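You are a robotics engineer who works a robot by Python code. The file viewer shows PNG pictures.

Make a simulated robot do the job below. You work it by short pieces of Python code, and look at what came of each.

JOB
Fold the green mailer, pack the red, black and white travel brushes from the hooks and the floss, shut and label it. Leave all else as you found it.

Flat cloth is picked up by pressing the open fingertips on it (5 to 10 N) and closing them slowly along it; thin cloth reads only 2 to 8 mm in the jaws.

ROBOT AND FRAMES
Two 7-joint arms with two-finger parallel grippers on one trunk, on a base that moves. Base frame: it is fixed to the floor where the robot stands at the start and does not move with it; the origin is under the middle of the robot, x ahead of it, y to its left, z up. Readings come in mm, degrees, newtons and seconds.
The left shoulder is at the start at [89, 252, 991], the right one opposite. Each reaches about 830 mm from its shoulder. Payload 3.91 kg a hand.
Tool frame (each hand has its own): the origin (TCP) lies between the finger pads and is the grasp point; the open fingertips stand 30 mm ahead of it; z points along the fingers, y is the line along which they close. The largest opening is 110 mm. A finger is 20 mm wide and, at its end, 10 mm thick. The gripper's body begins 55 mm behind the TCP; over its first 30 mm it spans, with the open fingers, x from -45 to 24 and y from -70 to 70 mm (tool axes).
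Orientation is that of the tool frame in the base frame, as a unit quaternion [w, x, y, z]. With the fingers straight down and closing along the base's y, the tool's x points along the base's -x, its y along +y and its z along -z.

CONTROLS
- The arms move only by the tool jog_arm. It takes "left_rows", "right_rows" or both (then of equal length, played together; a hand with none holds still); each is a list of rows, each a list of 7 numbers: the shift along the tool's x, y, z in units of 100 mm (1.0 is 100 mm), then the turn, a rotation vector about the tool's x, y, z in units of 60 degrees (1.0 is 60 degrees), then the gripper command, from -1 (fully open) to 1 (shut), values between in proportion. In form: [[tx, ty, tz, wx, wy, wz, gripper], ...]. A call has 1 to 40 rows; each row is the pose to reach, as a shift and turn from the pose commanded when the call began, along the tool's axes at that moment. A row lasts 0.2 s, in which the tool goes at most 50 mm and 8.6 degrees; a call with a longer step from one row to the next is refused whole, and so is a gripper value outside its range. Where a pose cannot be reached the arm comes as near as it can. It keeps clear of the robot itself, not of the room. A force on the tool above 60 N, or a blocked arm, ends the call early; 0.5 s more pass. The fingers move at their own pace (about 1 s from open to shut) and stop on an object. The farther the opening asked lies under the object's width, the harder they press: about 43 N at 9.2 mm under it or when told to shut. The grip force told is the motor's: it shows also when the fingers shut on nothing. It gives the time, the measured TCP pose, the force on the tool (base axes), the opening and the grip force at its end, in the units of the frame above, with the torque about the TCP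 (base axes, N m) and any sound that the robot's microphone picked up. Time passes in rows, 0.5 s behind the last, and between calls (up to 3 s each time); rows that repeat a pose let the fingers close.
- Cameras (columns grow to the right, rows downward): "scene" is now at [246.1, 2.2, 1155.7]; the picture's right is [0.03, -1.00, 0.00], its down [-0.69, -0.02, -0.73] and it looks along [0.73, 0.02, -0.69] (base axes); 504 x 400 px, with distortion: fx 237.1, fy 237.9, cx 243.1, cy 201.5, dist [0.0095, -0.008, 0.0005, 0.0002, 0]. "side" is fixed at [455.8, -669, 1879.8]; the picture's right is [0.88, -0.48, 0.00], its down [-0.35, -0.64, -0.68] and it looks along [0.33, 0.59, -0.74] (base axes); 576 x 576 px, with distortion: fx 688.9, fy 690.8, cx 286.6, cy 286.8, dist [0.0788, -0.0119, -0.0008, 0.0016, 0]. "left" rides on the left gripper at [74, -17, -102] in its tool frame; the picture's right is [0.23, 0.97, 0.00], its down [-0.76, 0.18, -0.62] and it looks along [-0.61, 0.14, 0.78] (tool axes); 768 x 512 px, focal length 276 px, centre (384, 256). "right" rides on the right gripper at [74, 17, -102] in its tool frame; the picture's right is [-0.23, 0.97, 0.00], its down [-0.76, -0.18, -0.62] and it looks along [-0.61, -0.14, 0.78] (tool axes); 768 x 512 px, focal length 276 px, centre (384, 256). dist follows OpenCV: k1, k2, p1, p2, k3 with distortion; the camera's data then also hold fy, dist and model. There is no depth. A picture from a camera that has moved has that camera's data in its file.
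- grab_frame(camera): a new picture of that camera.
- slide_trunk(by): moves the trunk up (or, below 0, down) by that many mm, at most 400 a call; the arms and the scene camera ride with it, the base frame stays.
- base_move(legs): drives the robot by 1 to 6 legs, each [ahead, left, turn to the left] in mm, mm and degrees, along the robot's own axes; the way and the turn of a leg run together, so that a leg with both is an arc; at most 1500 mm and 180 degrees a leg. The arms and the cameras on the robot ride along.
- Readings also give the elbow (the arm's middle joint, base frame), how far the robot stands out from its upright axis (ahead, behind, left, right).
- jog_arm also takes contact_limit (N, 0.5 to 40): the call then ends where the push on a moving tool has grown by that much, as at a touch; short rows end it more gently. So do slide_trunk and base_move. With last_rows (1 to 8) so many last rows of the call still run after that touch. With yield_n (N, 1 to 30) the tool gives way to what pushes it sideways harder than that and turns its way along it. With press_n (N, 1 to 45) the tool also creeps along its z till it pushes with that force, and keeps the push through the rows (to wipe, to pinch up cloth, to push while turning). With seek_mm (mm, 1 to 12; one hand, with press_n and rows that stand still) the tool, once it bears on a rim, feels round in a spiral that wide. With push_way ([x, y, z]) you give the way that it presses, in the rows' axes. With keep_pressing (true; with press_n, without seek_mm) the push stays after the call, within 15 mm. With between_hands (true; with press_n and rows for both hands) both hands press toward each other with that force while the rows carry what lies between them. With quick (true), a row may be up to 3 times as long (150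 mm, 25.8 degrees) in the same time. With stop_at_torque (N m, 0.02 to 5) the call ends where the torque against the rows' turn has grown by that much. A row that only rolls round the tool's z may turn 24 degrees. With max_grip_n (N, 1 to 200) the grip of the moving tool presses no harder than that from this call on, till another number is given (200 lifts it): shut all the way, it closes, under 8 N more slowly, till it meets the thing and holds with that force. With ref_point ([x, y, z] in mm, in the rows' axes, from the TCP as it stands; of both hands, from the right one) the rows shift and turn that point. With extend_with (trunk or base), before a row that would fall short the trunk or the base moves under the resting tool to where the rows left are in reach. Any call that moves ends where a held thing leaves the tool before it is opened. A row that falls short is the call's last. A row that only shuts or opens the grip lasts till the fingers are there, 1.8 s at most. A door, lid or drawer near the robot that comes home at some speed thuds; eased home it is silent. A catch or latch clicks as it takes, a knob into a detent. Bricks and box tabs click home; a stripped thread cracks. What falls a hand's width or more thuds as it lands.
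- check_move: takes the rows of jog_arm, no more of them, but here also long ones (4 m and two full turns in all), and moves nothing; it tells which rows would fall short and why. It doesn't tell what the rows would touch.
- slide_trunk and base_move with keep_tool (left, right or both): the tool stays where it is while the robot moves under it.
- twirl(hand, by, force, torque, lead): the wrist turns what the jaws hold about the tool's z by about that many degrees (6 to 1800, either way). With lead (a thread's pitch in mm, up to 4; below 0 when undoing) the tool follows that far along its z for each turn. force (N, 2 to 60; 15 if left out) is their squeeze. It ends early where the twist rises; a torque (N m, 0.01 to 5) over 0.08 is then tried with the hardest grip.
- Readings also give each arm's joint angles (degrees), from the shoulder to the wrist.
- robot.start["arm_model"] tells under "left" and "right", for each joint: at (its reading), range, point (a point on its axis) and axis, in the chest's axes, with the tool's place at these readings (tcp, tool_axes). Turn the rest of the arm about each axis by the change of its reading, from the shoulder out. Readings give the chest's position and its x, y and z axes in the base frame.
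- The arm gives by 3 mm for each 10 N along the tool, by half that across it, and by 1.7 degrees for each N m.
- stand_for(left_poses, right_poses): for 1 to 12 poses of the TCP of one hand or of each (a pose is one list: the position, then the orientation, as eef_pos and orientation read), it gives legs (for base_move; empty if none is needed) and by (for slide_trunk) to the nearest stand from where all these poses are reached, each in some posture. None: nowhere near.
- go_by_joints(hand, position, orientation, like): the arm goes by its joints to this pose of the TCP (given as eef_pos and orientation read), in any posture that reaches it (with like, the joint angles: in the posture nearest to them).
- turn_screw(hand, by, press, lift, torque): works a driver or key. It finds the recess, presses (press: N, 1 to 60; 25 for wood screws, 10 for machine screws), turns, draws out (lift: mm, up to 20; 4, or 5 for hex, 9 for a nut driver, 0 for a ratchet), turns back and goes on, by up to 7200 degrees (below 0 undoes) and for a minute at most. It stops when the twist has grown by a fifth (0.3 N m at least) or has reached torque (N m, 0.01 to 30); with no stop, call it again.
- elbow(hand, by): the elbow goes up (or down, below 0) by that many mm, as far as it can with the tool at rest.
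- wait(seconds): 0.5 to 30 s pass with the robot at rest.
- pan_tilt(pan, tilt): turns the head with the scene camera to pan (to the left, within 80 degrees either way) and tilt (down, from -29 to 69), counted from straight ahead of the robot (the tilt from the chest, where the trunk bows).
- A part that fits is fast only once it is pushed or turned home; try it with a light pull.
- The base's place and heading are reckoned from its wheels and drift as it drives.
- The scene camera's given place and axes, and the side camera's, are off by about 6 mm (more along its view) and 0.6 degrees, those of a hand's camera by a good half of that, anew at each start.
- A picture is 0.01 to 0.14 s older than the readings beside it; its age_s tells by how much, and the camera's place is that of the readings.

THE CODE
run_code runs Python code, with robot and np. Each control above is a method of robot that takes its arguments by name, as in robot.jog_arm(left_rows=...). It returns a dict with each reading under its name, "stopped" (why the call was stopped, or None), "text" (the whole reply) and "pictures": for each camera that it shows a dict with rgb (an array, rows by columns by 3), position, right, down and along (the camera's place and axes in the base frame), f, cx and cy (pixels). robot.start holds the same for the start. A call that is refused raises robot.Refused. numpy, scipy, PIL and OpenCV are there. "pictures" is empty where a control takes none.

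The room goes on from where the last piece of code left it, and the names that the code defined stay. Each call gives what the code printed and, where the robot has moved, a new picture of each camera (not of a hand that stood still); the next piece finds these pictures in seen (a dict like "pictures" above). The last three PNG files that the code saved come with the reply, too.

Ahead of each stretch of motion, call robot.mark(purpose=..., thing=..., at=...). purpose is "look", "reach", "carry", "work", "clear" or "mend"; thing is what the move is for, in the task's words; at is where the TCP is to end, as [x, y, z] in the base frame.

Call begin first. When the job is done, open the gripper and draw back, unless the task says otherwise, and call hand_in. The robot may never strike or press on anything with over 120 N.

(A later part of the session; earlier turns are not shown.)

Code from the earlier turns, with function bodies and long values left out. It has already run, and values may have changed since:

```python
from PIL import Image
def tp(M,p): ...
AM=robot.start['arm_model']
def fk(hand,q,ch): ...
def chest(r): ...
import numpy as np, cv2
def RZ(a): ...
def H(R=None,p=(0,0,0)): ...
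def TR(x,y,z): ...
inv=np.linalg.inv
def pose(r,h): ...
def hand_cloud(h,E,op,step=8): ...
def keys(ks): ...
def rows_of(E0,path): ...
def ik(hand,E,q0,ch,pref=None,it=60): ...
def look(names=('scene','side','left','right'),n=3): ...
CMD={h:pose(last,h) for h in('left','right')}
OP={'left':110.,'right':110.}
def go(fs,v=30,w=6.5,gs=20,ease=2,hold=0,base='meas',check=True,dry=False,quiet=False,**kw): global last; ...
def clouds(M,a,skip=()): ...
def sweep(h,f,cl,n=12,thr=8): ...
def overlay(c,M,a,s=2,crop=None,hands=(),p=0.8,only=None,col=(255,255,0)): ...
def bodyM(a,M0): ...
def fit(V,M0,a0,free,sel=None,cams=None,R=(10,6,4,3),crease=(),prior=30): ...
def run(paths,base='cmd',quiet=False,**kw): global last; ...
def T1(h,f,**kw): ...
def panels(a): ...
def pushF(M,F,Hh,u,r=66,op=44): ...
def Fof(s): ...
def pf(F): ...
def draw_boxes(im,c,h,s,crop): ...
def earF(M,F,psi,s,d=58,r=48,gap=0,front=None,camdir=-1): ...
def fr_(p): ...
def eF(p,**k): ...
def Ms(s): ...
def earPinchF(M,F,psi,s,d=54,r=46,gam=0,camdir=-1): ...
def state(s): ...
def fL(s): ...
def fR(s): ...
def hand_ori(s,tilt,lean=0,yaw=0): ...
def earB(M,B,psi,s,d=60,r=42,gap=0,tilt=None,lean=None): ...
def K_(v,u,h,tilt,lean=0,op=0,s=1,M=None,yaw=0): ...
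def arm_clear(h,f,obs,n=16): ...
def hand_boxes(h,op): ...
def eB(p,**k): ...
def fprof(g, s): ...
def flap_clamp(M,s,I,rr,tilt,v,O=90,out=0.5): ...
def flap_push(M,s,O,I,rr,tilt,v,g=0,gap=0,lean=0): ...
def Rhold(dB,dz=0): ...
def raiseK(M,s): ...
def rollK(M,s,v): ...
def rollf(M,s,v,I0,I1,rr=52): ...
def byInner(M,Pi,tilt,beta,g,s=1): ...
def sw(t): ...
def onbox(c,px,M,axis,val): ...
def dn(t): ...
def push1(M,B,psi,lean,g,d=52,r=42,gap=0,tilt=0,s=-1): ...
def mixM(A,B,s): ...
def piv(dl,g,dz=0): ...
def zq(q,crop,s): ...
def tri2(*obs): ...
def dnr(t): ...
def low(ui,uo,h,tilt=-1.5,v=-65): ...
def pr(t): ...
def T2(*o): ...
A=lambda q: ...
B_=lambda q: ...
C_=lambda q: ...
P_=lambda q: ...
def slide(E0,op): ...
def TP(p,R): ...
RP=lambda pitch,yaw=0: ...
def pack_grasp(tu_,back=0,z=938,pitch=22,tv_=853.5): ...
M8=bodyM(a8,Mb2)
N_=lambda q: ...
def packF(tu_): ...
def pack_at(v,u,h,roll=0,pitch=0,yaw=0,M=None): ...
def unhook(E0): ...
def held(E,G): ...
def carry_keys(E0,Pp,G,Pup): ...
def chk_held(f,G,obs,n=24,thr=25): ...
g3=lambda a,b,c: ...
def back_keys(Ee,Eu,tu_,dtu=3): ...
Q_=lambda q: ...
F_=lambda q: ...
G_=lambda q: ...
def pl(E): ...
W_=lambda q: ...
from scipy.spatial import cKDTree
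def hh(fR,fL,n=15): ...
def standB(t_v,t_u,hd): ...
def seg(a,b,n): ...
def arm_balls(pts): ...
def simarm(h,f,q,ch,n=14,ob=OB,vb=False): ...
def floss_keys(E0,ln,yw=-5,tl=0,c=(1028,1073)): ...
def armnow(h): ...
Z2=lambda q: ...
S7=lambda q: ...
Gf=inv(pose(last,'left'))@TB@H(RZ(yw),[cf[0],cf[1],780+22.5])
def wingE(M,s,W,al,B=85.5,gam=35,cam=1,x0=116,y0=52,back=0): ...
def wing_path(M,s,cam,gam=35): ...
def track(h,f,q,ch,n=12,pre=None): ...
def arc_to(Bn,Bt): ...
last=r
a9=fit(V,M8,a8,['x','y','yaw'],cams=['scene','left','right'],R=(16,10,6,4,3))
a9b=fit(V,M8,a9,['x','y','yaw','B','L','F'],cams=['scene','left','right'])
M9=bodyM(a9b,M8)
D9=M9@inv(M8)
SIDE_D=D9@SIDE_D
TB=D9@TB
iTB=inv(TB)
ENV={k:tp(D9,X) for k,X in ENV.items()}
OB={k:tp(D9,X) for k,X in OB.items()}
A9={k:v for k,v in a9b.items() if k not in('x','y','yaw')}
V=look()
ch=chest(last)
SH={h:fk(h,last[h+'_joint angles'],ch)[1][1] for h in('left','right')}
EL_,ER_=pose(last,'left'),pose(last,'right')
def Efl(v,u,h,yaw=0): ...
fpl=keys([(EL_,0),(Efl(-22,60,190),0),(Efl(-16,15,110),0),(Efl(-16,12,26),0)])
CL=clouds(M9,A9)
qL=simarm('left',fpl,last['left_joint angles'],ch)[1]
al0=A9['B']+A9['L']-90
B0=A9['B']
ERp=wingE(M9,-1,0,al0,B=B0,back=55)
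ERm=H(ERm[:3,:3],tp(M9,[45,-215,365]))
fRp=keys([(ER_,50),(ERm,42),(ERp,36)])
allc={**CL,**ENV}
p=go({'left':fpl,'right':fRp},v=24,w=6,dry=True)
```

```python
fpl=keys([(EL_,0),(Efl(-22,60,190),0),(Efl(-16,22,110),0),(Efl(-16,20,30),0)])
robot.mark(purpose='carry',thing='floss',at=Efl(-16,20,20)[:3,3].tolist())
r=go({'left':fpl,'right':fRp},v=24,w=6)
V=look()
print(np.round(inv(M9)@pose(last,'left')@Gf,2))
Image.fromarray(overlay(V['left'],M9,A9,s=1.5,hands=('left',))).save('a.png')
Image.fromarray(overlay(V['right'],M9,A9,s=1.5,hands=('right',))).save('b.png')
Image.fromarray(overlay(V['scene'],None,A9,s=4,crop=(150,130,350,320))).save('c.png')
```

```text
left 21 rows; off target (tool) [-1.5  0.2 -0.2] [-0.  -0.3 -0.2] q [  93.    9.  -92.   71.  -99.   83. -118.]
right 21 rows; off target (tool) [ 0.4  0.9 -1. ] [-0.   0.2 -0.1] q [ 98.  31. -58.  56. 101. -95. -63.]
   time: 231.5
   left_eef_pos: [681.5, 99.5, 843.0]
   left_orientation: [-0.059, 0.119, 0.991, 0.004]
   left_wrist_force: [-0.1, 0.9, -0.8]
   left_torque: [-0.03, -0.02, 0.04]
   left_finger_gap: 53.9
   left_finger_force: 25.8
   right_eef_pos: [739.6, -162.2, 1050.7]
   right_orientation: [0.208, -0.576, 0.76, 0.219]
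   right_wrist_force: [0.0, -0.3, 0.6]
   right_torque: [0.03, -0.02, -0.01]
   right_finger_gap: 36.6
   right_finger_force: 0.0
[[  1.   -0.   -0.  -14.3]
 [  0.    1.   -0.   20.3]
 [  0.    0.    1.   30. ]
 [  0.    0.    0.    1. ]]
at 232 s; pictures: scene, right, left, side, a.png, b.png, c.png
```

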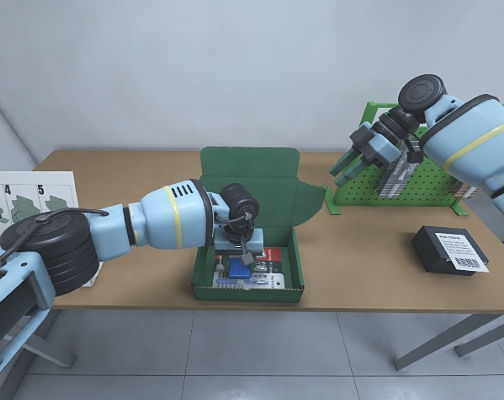

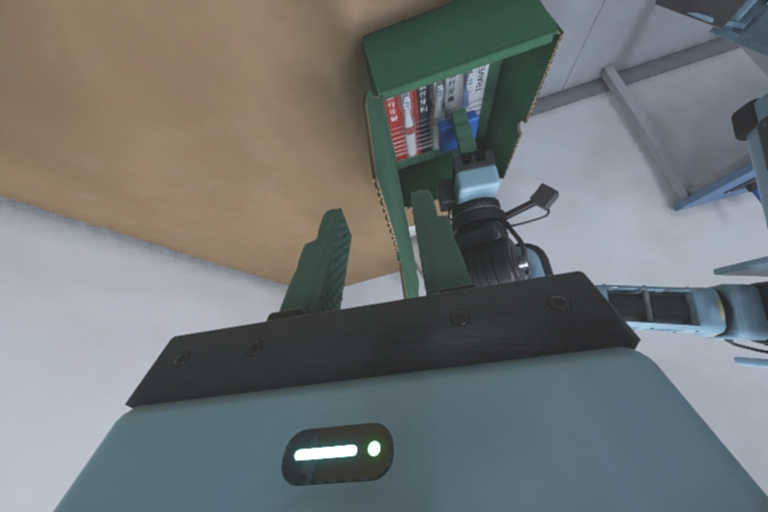

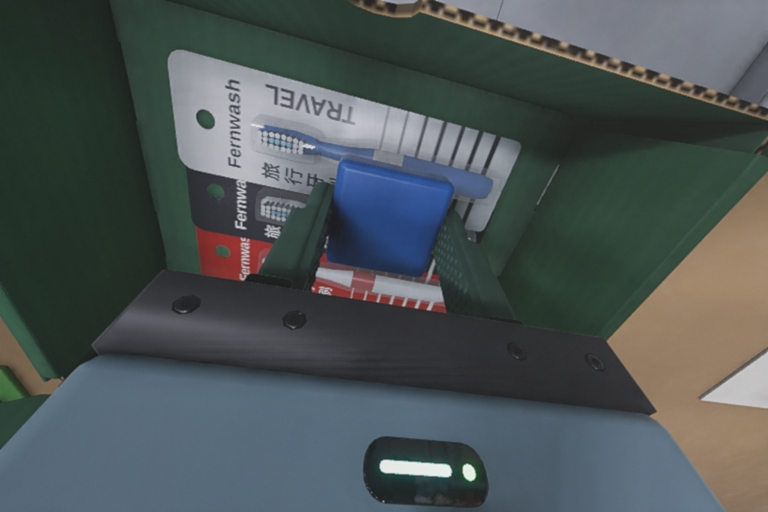

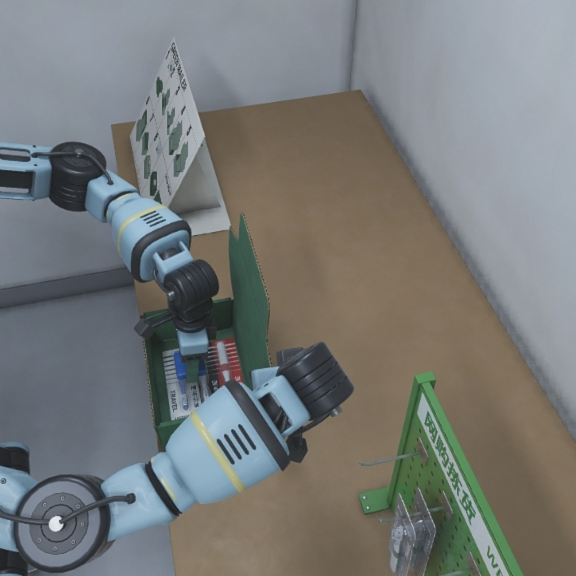

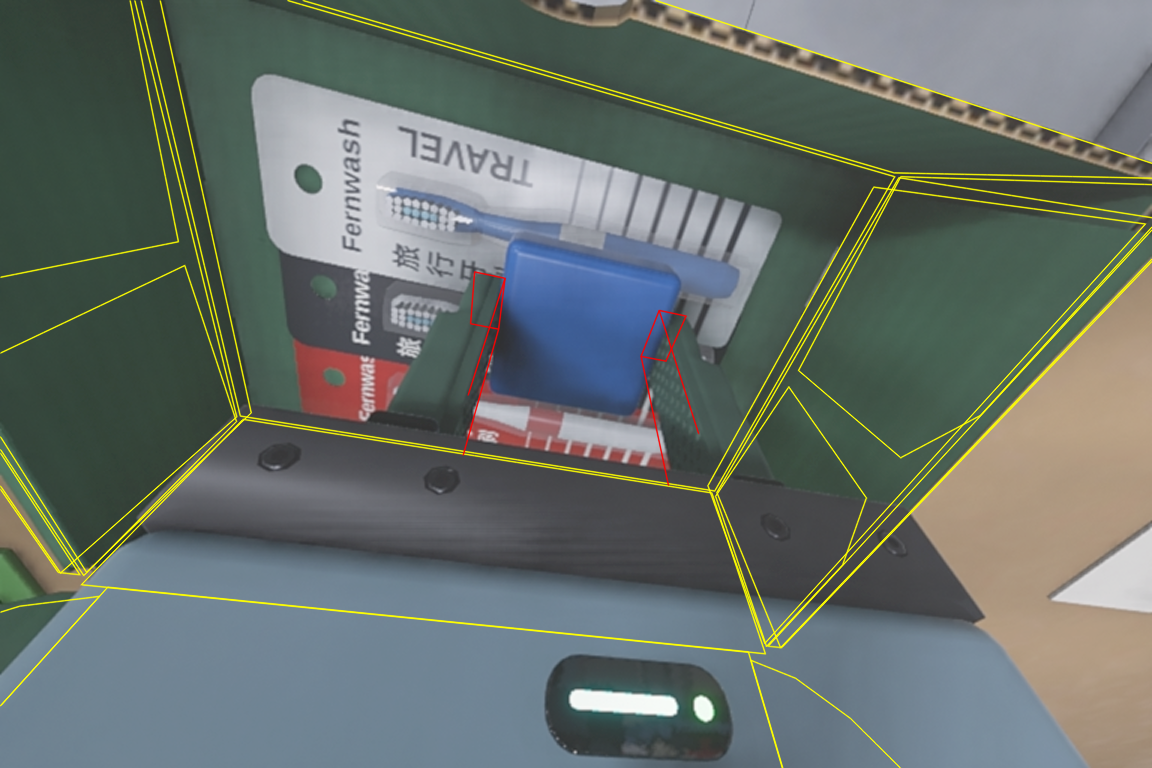

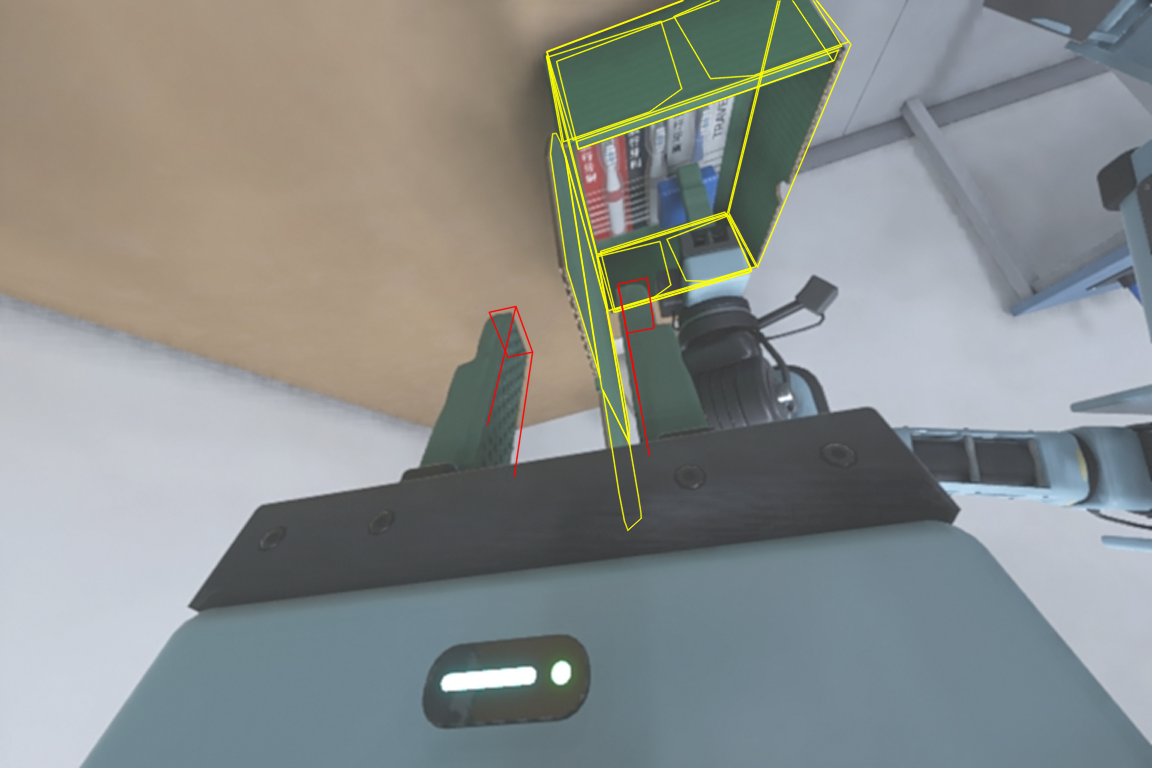

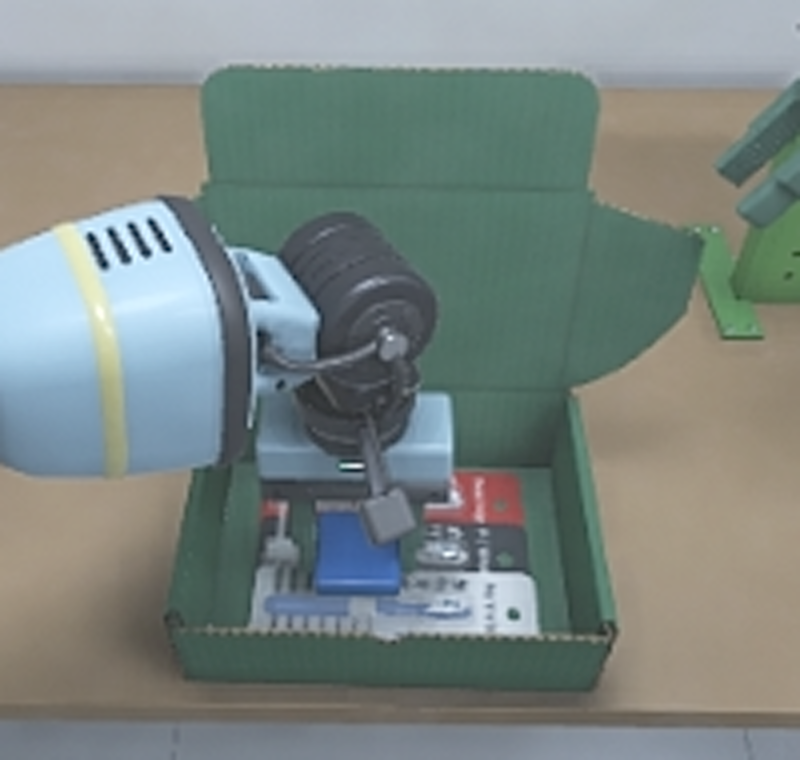

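```python
E0=CMD['left'];dn_=lambda d,dv=0:M9@TR(dv,0,-d)@inv(M9)@E0
r=run({'left':[(dn_(d,dv),0) for d,dv in((4,-1.5),(7,-2.5),(9,-2.5),(11,-2.5),(13,-2.5),(14.5,-2.5),(16,-2.5),(17.5,-2.5))]},contact_limit=2)
print(np.round(inv(M9)@pose(last,'left')@Gf,2))
```

```text
left 8 rows; off target (tool) [-1.  -1.6 -4.5] [ 0.1 -0.3 -0.1] q [  92.    8.  -92.   70. -100.   82. -118.]
   time: 233.4
   left_eef_pos: [678.7, 98.3, 829.8]
   left_orientation: [-0.059, 0.12, 0.991, 0.003]
   left_wrist_force: [-0.7, -0.3, 0.5]
   left_torque: [-0.02, 0.0, 0.02]
   left_finger_gap: 53.9
   left_finger_force: 25.3
   stopped in row 7 (left hand): the force on the tool changed by as much as was asked; the commanded pose now lies on the row's line, as far along as the tool got
[[  1.   -0.   -0.  -16.8]
 [  0.    1.    0.   18.4]
 [  0.   -0.    1.   16.8]
 [  0.    0.    0.    1. ]]
at 233 s; pictures: scene, left, side
```

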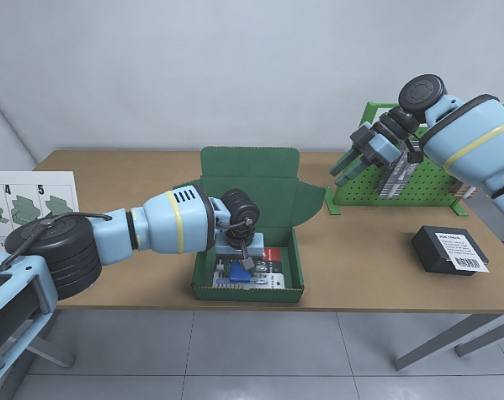

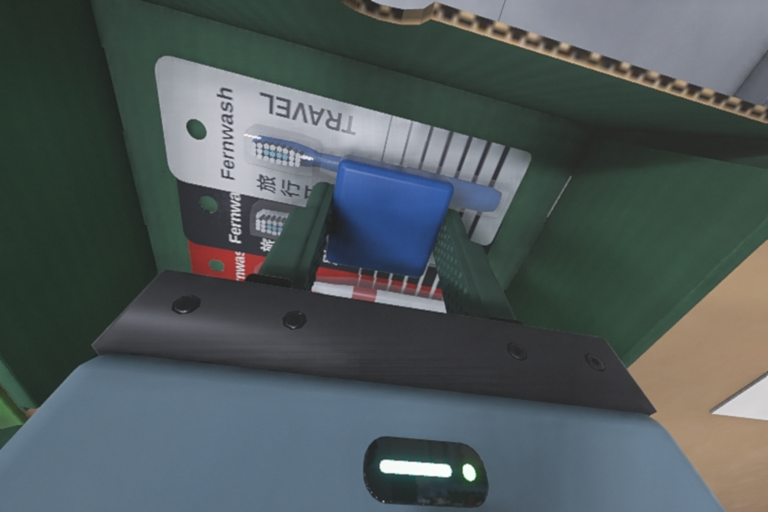

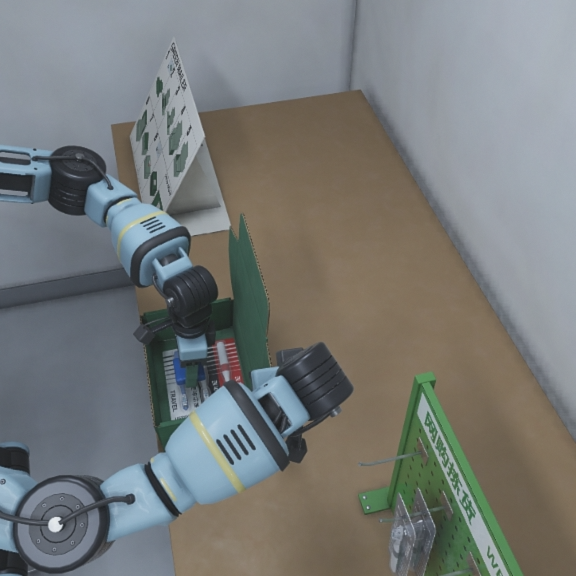

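```python
ch=chest(last)
V=look()
a10=fit(V,M9,A9,['x','y','yaw','B','L','F','Wr','Wl','T'],cams=['scene','right','left','side'])
Rc=hand_cloud('right',pose(last,'right'),36)
qR=np.array(last['right_joint angles'])
ptsR=fk('right',qR,ch)[1]
def jpath(h,q0,q1,op=36,n=21,ob=None):
    ob=ob or {'lid':np.vstack([CL[k] for k in('L','T','Wl','Wr')]),'tray':np.vstack([CL[k] for k in('F','B','Ol','Or')]),'R':Rc,'card':ENV['card']}
    tr={k:cKDTree(X) for k,X in ob.items()};out=[]
    for s in np.linspace(0,1,n):
        q=np.array(q0)*(1-s)+np.array(q1)*s;E,pts,_=fk(h,q,ch);hc=hand_cloud(h,E,op)
        d={k:round(min(t.query(hc)[0].min(),min(t.query(c)[0]-r_ for c,r_ in arm_balls(pts)))) for k,t in tr.items()}
        out.append((round(s,2),tp(inv(M9),E[:3,3]).round().tolist(),d))
    return out
ELp=wingE(M9,1,0,al0,B=B0,back=55)
q1=ik('left',ELp,[98,31,-58,56,101,-95,-63],ch)[0];print(q1.round())
for S0 in (Efl(-40,60,150),Efl(-70,150,220),Efl(-90,230,260)):
    q0=simarm('left',keys([(pose(last,'left'),70),(S0,70)]),last['left_joint angles'],ch)[1]
    print(q0)
    for o in jpath('left',q0,q1,n=11): print('  ',o)
```

```text
{'x': '3.2±0.4', 'y': '0.6±0.2', 'yaw': '-0.1±0.1', 'B': '88.4±0.5', 'L': '-3.7±0.6', 'F': '85.4±0.3', 'Wr': '-0.5±0.5', 'Wl': '0.7±0.7', 'T': '0.4±0.6'} {'scene': 162, 'right': 115, 'left': 59, 'side': 121} inl 0.85
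[100.  29. -61.  52. 103. -94. -65.]
[103.0, 20.0, -87.0, 90.0, -91.0, 93.0, -111.0]
   (np.float64(0.0), [-37.0, 65.0, 180.0], {'lid': 82, 'tray': 73, 'R': 215, 'card': 213})
   (np.float64(0.1), [-40.0, -5.0, 216.0], {'lid': 66, 'tray': 103, 'R': 180, 'card': 213})
   (np.float64(0.2), [-11.0, -54.0, 286.0], {'lid': 54, 'tray': 176, 'R': 127, 'card': 213})
   (np.float64(0.3), [53.0, -62.0, 365.0], {'lid': 33, 'tray': 245, 'R': 126, 'card': 203})
   (np.float64(0.4), [137.0, -24.0, 423.0], {'lid': 45, 'tray': 258, 'R': 168, 'card': 189})
   (np.float64(0.5), [215.0, 48.0, 437.0], {'lid': 62, 'tray': 268, 'R': 257, 'card': 175})
   (np.float64(0.6), [266.0, 129.0, 407.0], {'lid': 83, 'tray': 279, 'R': 332, 'card': 161})
   (np.float64(0.7), [274.0, 191.0, 347.0], {'lid': 98, 'tray': 264, 'R': 379, 'card': 148})
   (np.float64(0.8), [241.0, 222.0, 289.0], {'lid': 92, 'tray': 233, 'R': 397, 'card': 123})
   (np.float64(0.9), [180.0, 224.0, 258.0], {'lid': 57, 'tray': 177, 'R': 399, 'card': 78})
   (np.float64(1.0), [109.0, 218.0, 269.0], {'lid': 34, 'tray': 176, 'R': 386, 'card': 66})
[112.0, 36.0, -87.0, 104.0, -81.0, 96.0, -111.0]
   (np.float64(0.0), [-67.0, 153.0, 252.0], {'lid': 128, 'tray': 136, 'R': 314, 'card': 237})
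   (np.float64(0.1), [-66.0, 74.0, 285.0], {'lid': 116, 'tray': 163, 'R': 267, 'card': 226})
   (np.float64(0.2), [-36.0, 17.0, 354.0], {'lid': 103, 'tray': 236, 'R': 220, 'card': 216})
   (np.float64(0.3), [27.0, 1.0, 432.0], {'lid': 100, 'tray': 309, 'R': 211, 'card': 205})
   (np.float64(0.4), [110.0, 31.0, 488.0], {'lid': 111, 'tray': 320, 'R': 247, 'card': 194})
   (np.float64(0.5), [192.0, 93.0, 499.0], {'lid': 123, 'tray': 323, 'R': 319, 'card': 182})
   (np.float64(0.6), [249.0, 163.0, 461.0], {'lid': 130, 'tray': 325, 'R': 377, 'card': 170})
   (np.float64(0.7), [265.0, 216.0, 391.0], {'lid': 132, 'tray': 303, 'R': 410, 'card': 157})
   (np.float64(0.8), [238.0, 238.0, 318.0], {'lid': 117, 'tray': 261, 'R': 418, 'card': 128})
   (np.float64(0.9), [179.0, 232.0, 273.0], {'lid': 66, 'tray': 192, 'R': 406, 'card': 76})
   (np.float64(1.0), [109.0, 218.0, 269.0], {'lid': 34, 'tray': 176, 'R': 386, 'card': 66})
[120.0, 49.0, -89.0, 111.0, -75.0, 98.0, -118.0]
   (np.float64(0.0), [-89.0, 228.0, 296.0], {'lid': 185, 'tray': 194, 'R': 400, 'card': 217})
   (np.float64(0.1), [-79.0, 142.0, 328.0], {'lid': 154, 'tray': 204, 'R': 338, 'card': 245})
   (np.float64(0.2), [-46.0, 80.0, 395.0], {'lid': 142, 'tray': 275, 'R': 289, 'card': 233})
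   (np.float64(0.3), [16.0, 59.0, 473.0], {'lid': 144, 'tray': 339, 'R': 282, 'card': 221})
   (np.float64(0.4), [97.0, 84.0, 529.0], {'lid': 156, 'tray': 369, 'R': 312, 'card': 209})
   (np.float64(0.5), [179.0, 140.0, 539.0], {'lid': 173, 'tray': 366, 'R': 377, 'card': 196})
   (np.float64(0.6), [239.0, 202.0, 498.0], {'lid': 176, 'tray': 362, 'R': 422, 'card': 181})
   (np.float64(0.7), [259.0, 246.0, 421.0], {'lid': 166, 'tray': 337, 'R': 442, 'card': 165})
   (np.float64(0.8), [236.0, 258.0, 339.0], {'lid': 139, 'tray': 285, 'R': 441, 'card': 135})
   (np.float64(0.9), [180.0, 242.0, 283.0], {'lid': 74, 'tray': 204, 'R': 415, 'card': 75})
   (np.float64(1.0), [109.0, 218.0, 269.0], {'lid': 34, 'tray': 176, 'R': 386, 'card': 66})
at 233 s; pictures: none, as the robot has not moved
```

```python
E0=CMD['left'];S0=Efl(-70,150,220)
flift=keys([(E0,70),(M9@TR(0,0,45)@inv(M9)@E0,70),(Efl(-30,45,130),55),(S0,45)])
q0=np.array(simarm('left',flift,last['left_joint angles'],ch)[1]);q0=ik('left',S0,q0,ch)[0]
def fflip(s): return fk('left',q0*(1-s)+q1*s,ch)[0],45-9*s
pa=T1('left',flift,v=45,w=8);pb=T1('left',fflip,v=45,w=8);print(len(pa),len(pb))
tail=[(wingE(M9,1,0,al0,B=B0),0)]+[wing_path(M9,1,1)(t) for t in(.2,.4,.6,.8,1)]
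rows=[flift(s) for s in(.33,.66,1)]+[fflip(s) for s in np.linspace(0,1,31)[1:]]+tail
print(len(rows));print(robot.check_move(left_rows=rows_of(E0,rows))['text'])
```

```text
8 43
39
left hand would fall short: row 20 (row 20: the arm is stretched; short by 30.0 mm and 300.0 degrees; another posture of the arm reaches the last pose; with extend_with the robot looks for a place from which the rows are in reach)
at 233 s; pictures: scene, side
```

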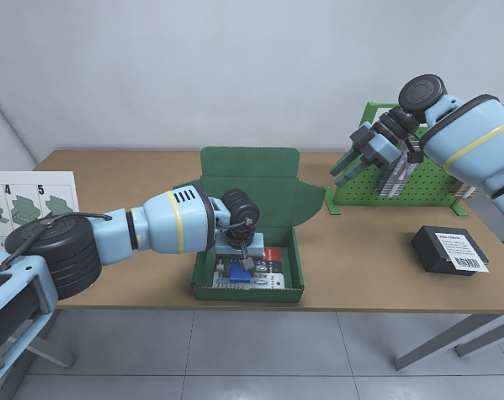

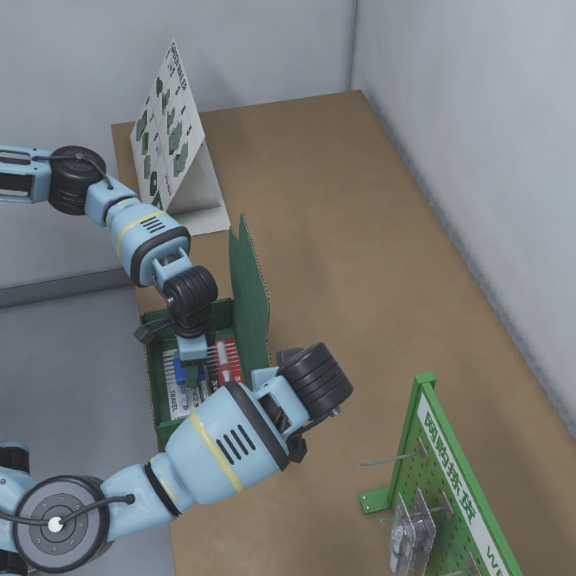

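```python
_rows_of=rows_of
def rows_of(E0,path):
    R=np.array(_rows_of(E0,path),float);prev=np.zeros(3)
    for r_ in R:
        w=r_[3:6];n=np.linalg.norm(w)
        if n>1e-6:
            alt=w/n*(n-6)
            if np.linalg.norm(alt-prev)<np.linalg.norm(w-prev): r_[3:6]=alt
        prev=r_[3:6].copy()
    return R.tolist()
RR=np.array(rows_of(E0,rows));print(np.round(np.linalg.norm(RR[:,3:6],axis=1)*60))
print(robot.check_move(left_rows=RR.tolist())['text'])
```

```text
[  0.   0.   0.  10.  20.  31.  41.  52.  63.  74.  84.  95. 106. 117. 128. 139. 150. 161. 171. 182. 192. 202. 212. 221. 229. 237. 245. 251. 256. 261. 263.
 264. 264. 264. 290. 310. 308. 288. 268.]
every row is in reach
at 233 s; pictures: scene, side
```

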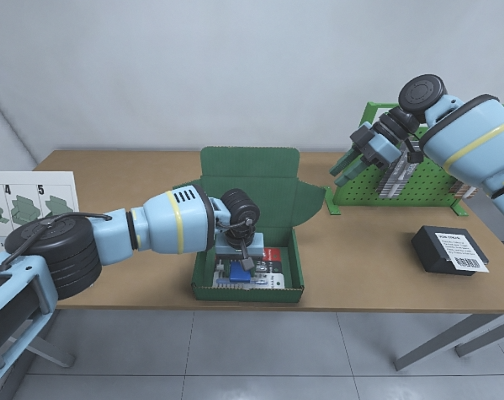

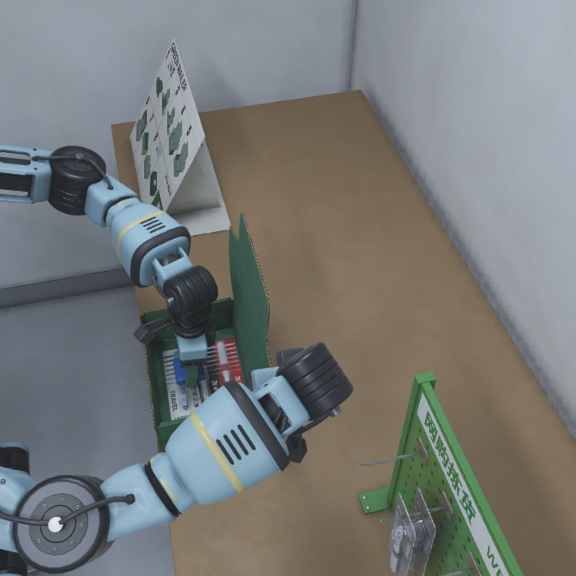

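```python
Sa=Efl(-26,40,120)
flift=keys([(E0,70),(M9@TR(0,0,45)@inv(M9)@E0,70),(Sa,62)])
qa=np.array(simarm('left',flift,last['left_joint angles'],ch)[1]);qa=ik('left',Sa,qa,ch)[0]
dq=(q0+q1)/2-(qa+q1)/2;dq[4:]=0
def qf(s):
    b=(s**.7)*(1-s)/(.5**.7*.5);return qa*(1-s)+q1*s+dq*b*1.05
def fflip(s): return fk('left',qf(s),ch)[0],62-26*s
ob={'lid':np.vstack([CL[k] for k in('L','T','Wl','Wr')]),'tray':np.vstack([CL[k] for k in('F','B','Ol','Or')]),'R':Rc,'card':ENV['card']}
tr={k:cKDTree(X) for k,X in ob.items()}
for s in np.linspace(0,1,15):
    E,pts,_=fk('left',qf(s),ch);hc=hand_cloud('left',E,40)
    print(round(s,2),tp(inv(M9),E[:3,3]).round(),qf(s).round(),{k:(round(t.query(hc)[0].min()),round(min(t.query(c)[0]-r_ for c,r_ in arm_balls(pts)))) for k,t in tr.items()})
pa=T1('left',flift,v=35,w=8);pb=T1('left',fflip,v=48,w=8.4,ease=1);print(len(pa),len(pb))
rows=[flift(s) for s in(.5,1)]+[fflip(s) for s in np.linspace(0,1,32)[1:]]+tail
print(robot.check_move(left_rows=rows_of(E0,rows))['text'])
```

```text
0.0 [-24.  41. 152.] [ 100.   15.  -87.   83.  -93.   91. -113.] {'lid': (73, 61), 'tray': (67, 198), 'R': (188, 208), 'card': (319, 211)}
0.07 [-21.  23. 200.] [ 104.   21.  -86.   86.  -79.   78. -110.] {'lid': (69, 63), 'tray': (96, 232), 'R': (190, 258), 'card': (308, 215)}
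0.14 [-12.  -4. 254.] [ 106.   25.  -85.   86.  -65.   64. -106.] {'lid': (63, 70), 'tray': (146, 255), 'R': (168, 288), 'card': (280, 217)}
0.21 [  9. -21. 319.] [ 107.   28.  -83.   86.  -51.   51. -103.] {'lid': (55, 83), 'tray': (214, 275), 'R': (157, 315), 'card': (263, 210)}
0.29 [ 45. -21. 387.] [ 108.   30.  -82.   85.  -37.   38. -100.] {'lid': (62, 98), 'tray': (273, 293), 'R': (172, 338), 'card': (257, 204)}
0.36 [ 92.   1. 446.] [108.  31. -80.  83. -23.  25. -96.] {'lid': (81, 113), 'tray': (308, 307), 'R': (198, 360), 'card': (255, 199)}
0.43 [144.  42. 487.] [108.  32. -78.  81.  -9.  12. -93.] {'lid': (105, 127), 'tray': (331, 320), 'R': (254, 381), 'card': (235, 194)}
0.5 [194.  95. 503.] [108.  33. -76.  79.   5.  -2. -89.] {'lid': (127, 140), 'tray': (351, 330), 'R': (320, 400), 'card': (222, 189)}
0.57 [234. 153. 491.] [107.  33. -74.  76.  19. -15. -86.] {'lid': (144, 152), 'tray': (351, 338), 'R': (372, 417), 'card': (219, 183)}
0.64 [257. 203. 455.] [107.  33. -72.  73.  33. -28. -82.] {'lid': (151, 163), 'tray': (347, 343), 'R': (407, 433), 'card': (222, 176)}
0.71 [260. 238. 404.] [106.  33. -70.  69.  47. -41. -79.] {'lid': (151, 172), 'tray': (322, 346), 'R': (429, 448), 'card': (186, 166)}
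0.79 [242. 254. 349.] [104.  32. -68.  65.  61. -55. -76.] {'lid': (142, 179), 'tray': (289, 346), 'R': (437, 461), 'card': (153, 155)}
0.86 [207. 251. 303.] [103.  32. -66.  61.  75. -68. -72.] {'lid': (111, 184), 'tray': (235, 342), 'R': (429, 473), 'card': (100, 142)}
0.93 [160. 236. 275.] [102.  30. -63.  57.  89. -81. -69.] {'lid': (49, 188), 'tray': (189, 336), 'R': (408, 484), 'card': (70, 126)}
1.0 [109. 218. 269.] [100.  29. -61.  52. 103. -94. -65.] {'lid': (35, 190), 'tray': (176, 327), 'R': (386, 493), 'card': (66, 108)}
6 40
every row is in reach
at 233 s; pictures: scene, side
```

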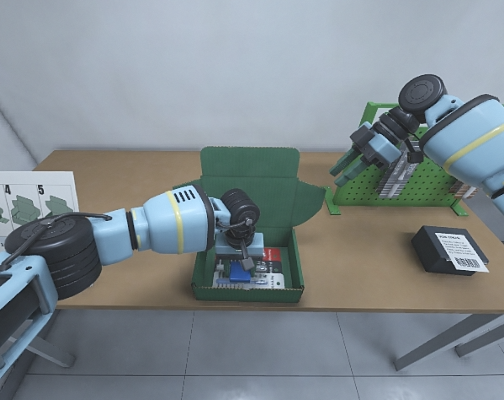

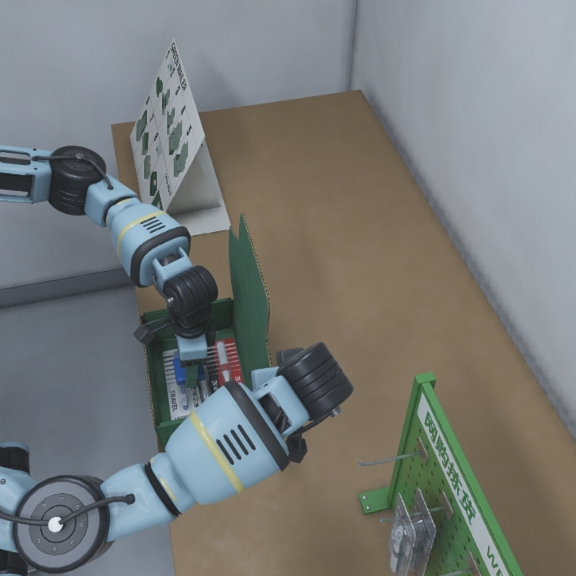

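```python
def fup(s): return flift(s/.6) if s<.6 else fflip((s-.6)/.4*.12)
robot.mark(purpose='clear',thing='floss',at=fflip(.12)[0][:3,3].tolist())
r=run({'left':[(E0,70)]*2+T1('left',fup,v=38,w=7)},max_grip_n=200)
V=look(('scene','left','right'))
Image.fromarray(overlay(V['scene'],None,A9,s=4,crop=(150,130,350,320))).save('c.png')
```

```text
left 12 rows; off target (tool) [-1.1  2.3 -1.5] [-0.1  0.4 -0.1] q [  95.   22.  -71.   86.  -80.   78. -105.]
   time: 236.7
   left_eef_pos: [674.6, 87.1, 1016.2]
   left_orientation: [-0.157, -0.011, 0.956, -0.249]
   left_wrist_force: [-0.2, -0.4, 0.7]
   left_torque: [0.01, -0.04, -0.02]
   left_finger_gap: 59.3
   left_finger_force: 0.1
at 237 s; pictures: scene, left, side, c.png
```

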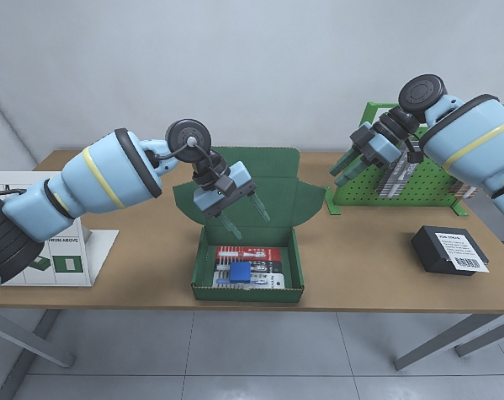

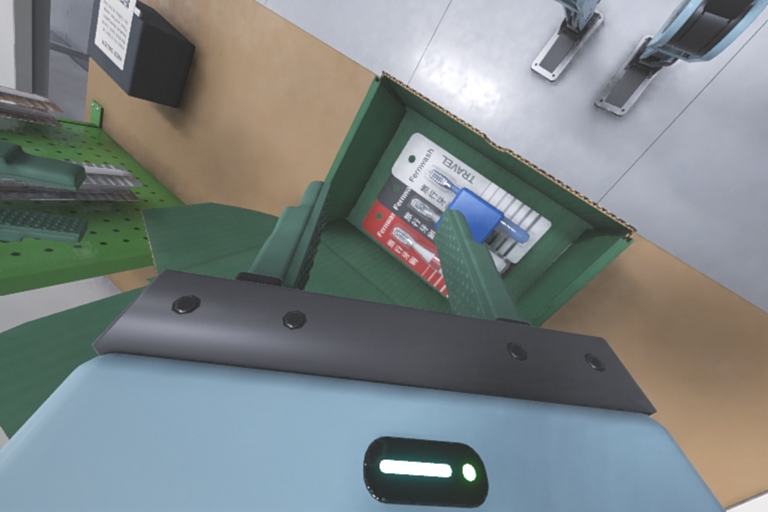

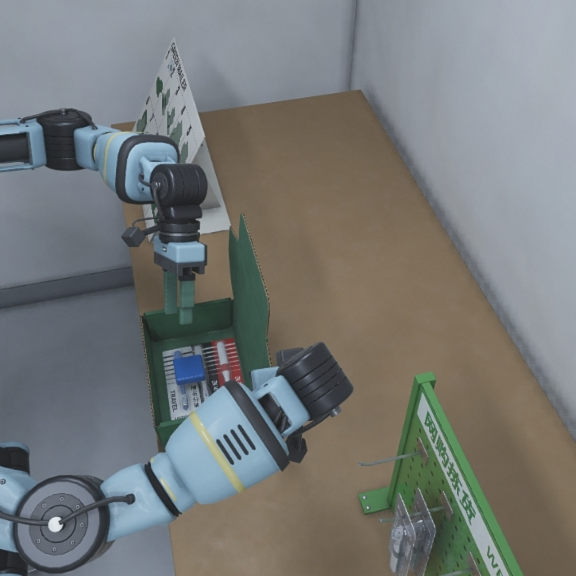

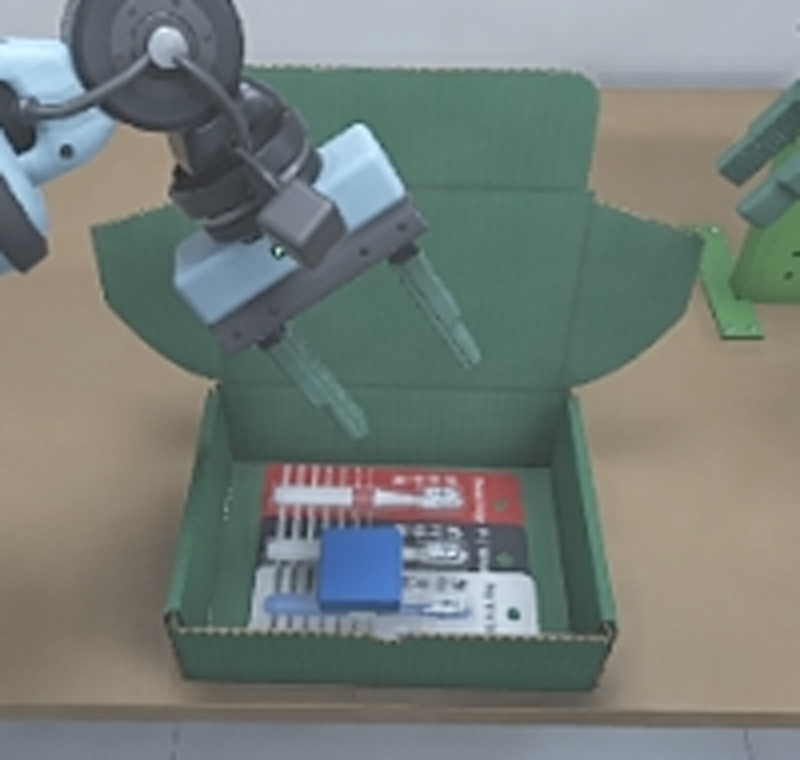

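```python
ch=chest(last);En=pose(last,'left');CMD['left']=En
qn=ik('left',En,last['left_joint angles'],ch,it=4)[0];print(qn.round(1),last['left_joint angles'])
q1=ik('left',ELp,last['right_joint angles'],ch,it=6)[0];print(q1.round(1))
def qf(s):
    b=(s**.8)*(1-s)/(.5**.8*.5);return qn*(1-s)+q1*s+np.array([7,6.5,1,6,0,0,0])*b
def fflip(s): return fk('left',qf(s),ch)[0],59-23*s
for s in np.linspace(0,1,13):
    E,pts,_=fk('left',qf(s),ch);hc=hand_cloud('left',E,40)
    print(round(s,2),tp(inv(M9),E[:3,3]).round(),qf(s).round(),{k:(round(t.query(hc)[0].min()),round(min(t.query(c)[0]-r_ for c,r_ in arm_balls(pts)))) for k,t in tr.items()})
pb=T1('left',fflip,v=48,w=8.2,ease=2);print(len(pb))
rows=[fflip(s) for s in np.linspace(0,1,35)[1:]]+tail
print(robot.check_move(left_rows=rows_of(En,rows))['text'])
print('L wing');sweep('left',wing_path(M9,1,1),ENV,n=12,thr=50)
```

```text
[  95.4   22.2  -71.    86.1  -79.9   78.6 -105.3] [95.4, 22.1, -71.0, 86.1, -79.9, 78.5, -105.2]
[ 99.   28.6 -59.   52.3 100.9 -95.2 -65.2]
0.0 [-16.   7. 235.] [  95.   22.  -71.   86.  -80.   79. -105.] {'lid': (64, 66), 'tray': (127, 234), 'R': (183, 282), 'card': (285, 203)}
0.08 [  3. -12. 316.] [  99.   26.  -70.   86.  -65.   64. -102.] {'lid': (59, 89), 'tray': (208, 270), 'R': (165, 317), 'card': (267, 206)}
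0.17 [ 30. -17. 396.] [101.  28. -68.  85. -50.  50. -99.] {'lid': (77, 111), 'tray': (279, 294), 'R': (179, 345), 'card': (259, 202)}
0.25 [ 70.   0. 471.] [102.  29. -67.  83. -35.  35. -95.] {'lid': (107, 130), 'tray': (328, 314), 'R': (213, 370), 'card': (262, 199)}
0.33 [120.  39. 527.] [103.  31. -66.  81. -20.  21. -92.] {'lid': (137, 148), 'tray': (350, 329), 'R': (274, 393), 'card': (252, 196)}
0.42 [173.  93. 554.] [104.  31. -65.  78.  -5.   6. -89.] {'lid': (162, 162), 'tray': (370, 340), 'R': (344, 413), 'card': (237, 193)}
0.5 [221. 152. 548.] [104.  32. -64.  75.  11.  -8. -85.] {'lid': (179, 174), 'tray': (374, 348), 'R': (394, 431), 'card': (230, 188)}
0.58 [255. 205. 510.] [104.  32. -63.  72.  26. -23. -82.] {'lid': (181, 183), 'tray': (374, 353), 'R': (424, 446), 'card': (232, 181)}
0.67 [267. 242. 451.] [104.  32. -62.  69.  41. -37. -79.] {'lid': (176, 189), 'tray': (357, 354), 'R': (443, 459), 'card': (209, 172)}
0.75 [255. 257. 383.] [103.  31. -61.  65.  56. -52. -75.] {'lid': (161, 192), 'tray': (315, 352), 'R': (449, 470), 'card': (169, 161)}
0.83 [219. 253. 323.] [102.  31. -60.  61.  71. -66. -72.] {'lid': (132, 194), 'tray': (258, 347), 'R': (436, 480), 'card': (112, 146)}
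0.92 [167. 237. 283.] [101.  30. -60.  57.  86. -81. -69.] {'lid': (60, 193), 'tray': (198, 338), 'R': (407, 487), 'card': (73, 128)}
1.0 [109. 218. 269.] [ 99.  29. -59.  52. 101. -95. -65.] {'lid': (35, 190), 'tray': (176, 326), 'R': (386, 493), 'card': (66, 107)}
38
every row is in reach
L wing
at 237 s; pictures: scene, side
```

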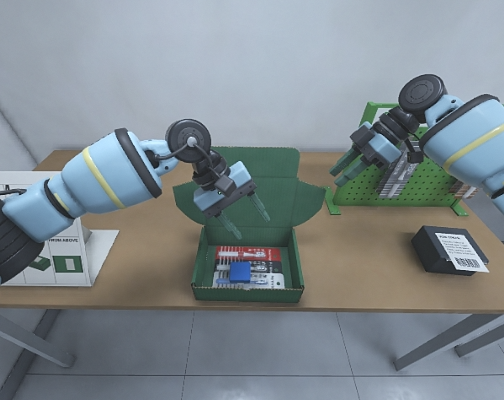

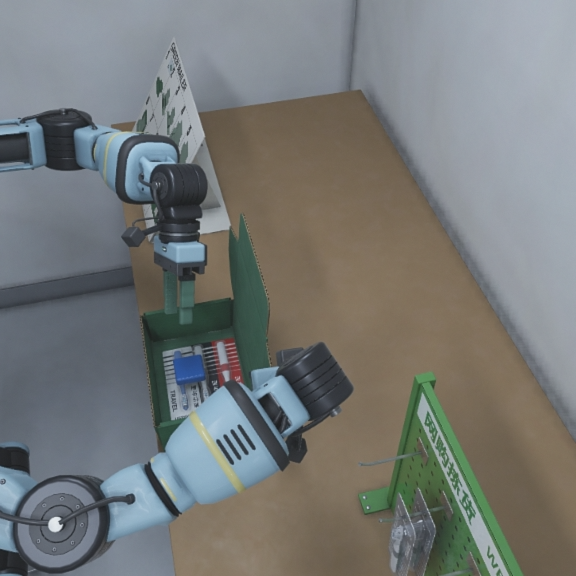

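```python
robot.mark(purpose='reach',thing='mailer lid, left wing',at=ELp[:3,3].tolist())
r=run({'left':pb})
V=look()
a10=fit(V,M9,A9,['x','y','yaw','B','L','F','Wr','Wl','T'],cams=['scene','right','left','side'])
M10=bodyM(a10,M9)
Image.fromarray(overlay(V['left'],M10,a10,s=1.5,hands=('left',))).save('a.png')
Image.fromarray(overlay(V['right'],M10,a10,s=1.5,hands=('right',))).save('b.png')
```

```text
left 38 rows; off target (tool) [-2.5 -2.6  1.3] [-0.2 -0.1  0.4] q [ 120.   31. -109.   54.  140.  -78.  -74.]
   time: 245.3
   left_eef_pos: [843.8, 259.3, 1050.3]
   left_orientation: [0.152, 0.744, 0.595, -0.264]
   left_wrist_force: [0.2, -0.1, -0.1]
   left_torque: [0.02, -0.02, 0.03]
   left_finger_gap: 40.4
   left_finger_force: 0.1
{'x': '3.4±0.3', 'y': '-0.1±0.2', 'yaw': '0.2±0.1', 'B': '88.2±0.4', 'L': '-3.3±0.5', 'F': '85.2±0.3', 'Wr': '0.3±0.4', 'Wl': '0.3±0.4', 'T': '0.4±0.5'} {'scene': 198, 'right': 128, 'left': 156, 'side': 164} inl 0.88
at 245 s; pictures: scene, left, side, a.png, b.png
```

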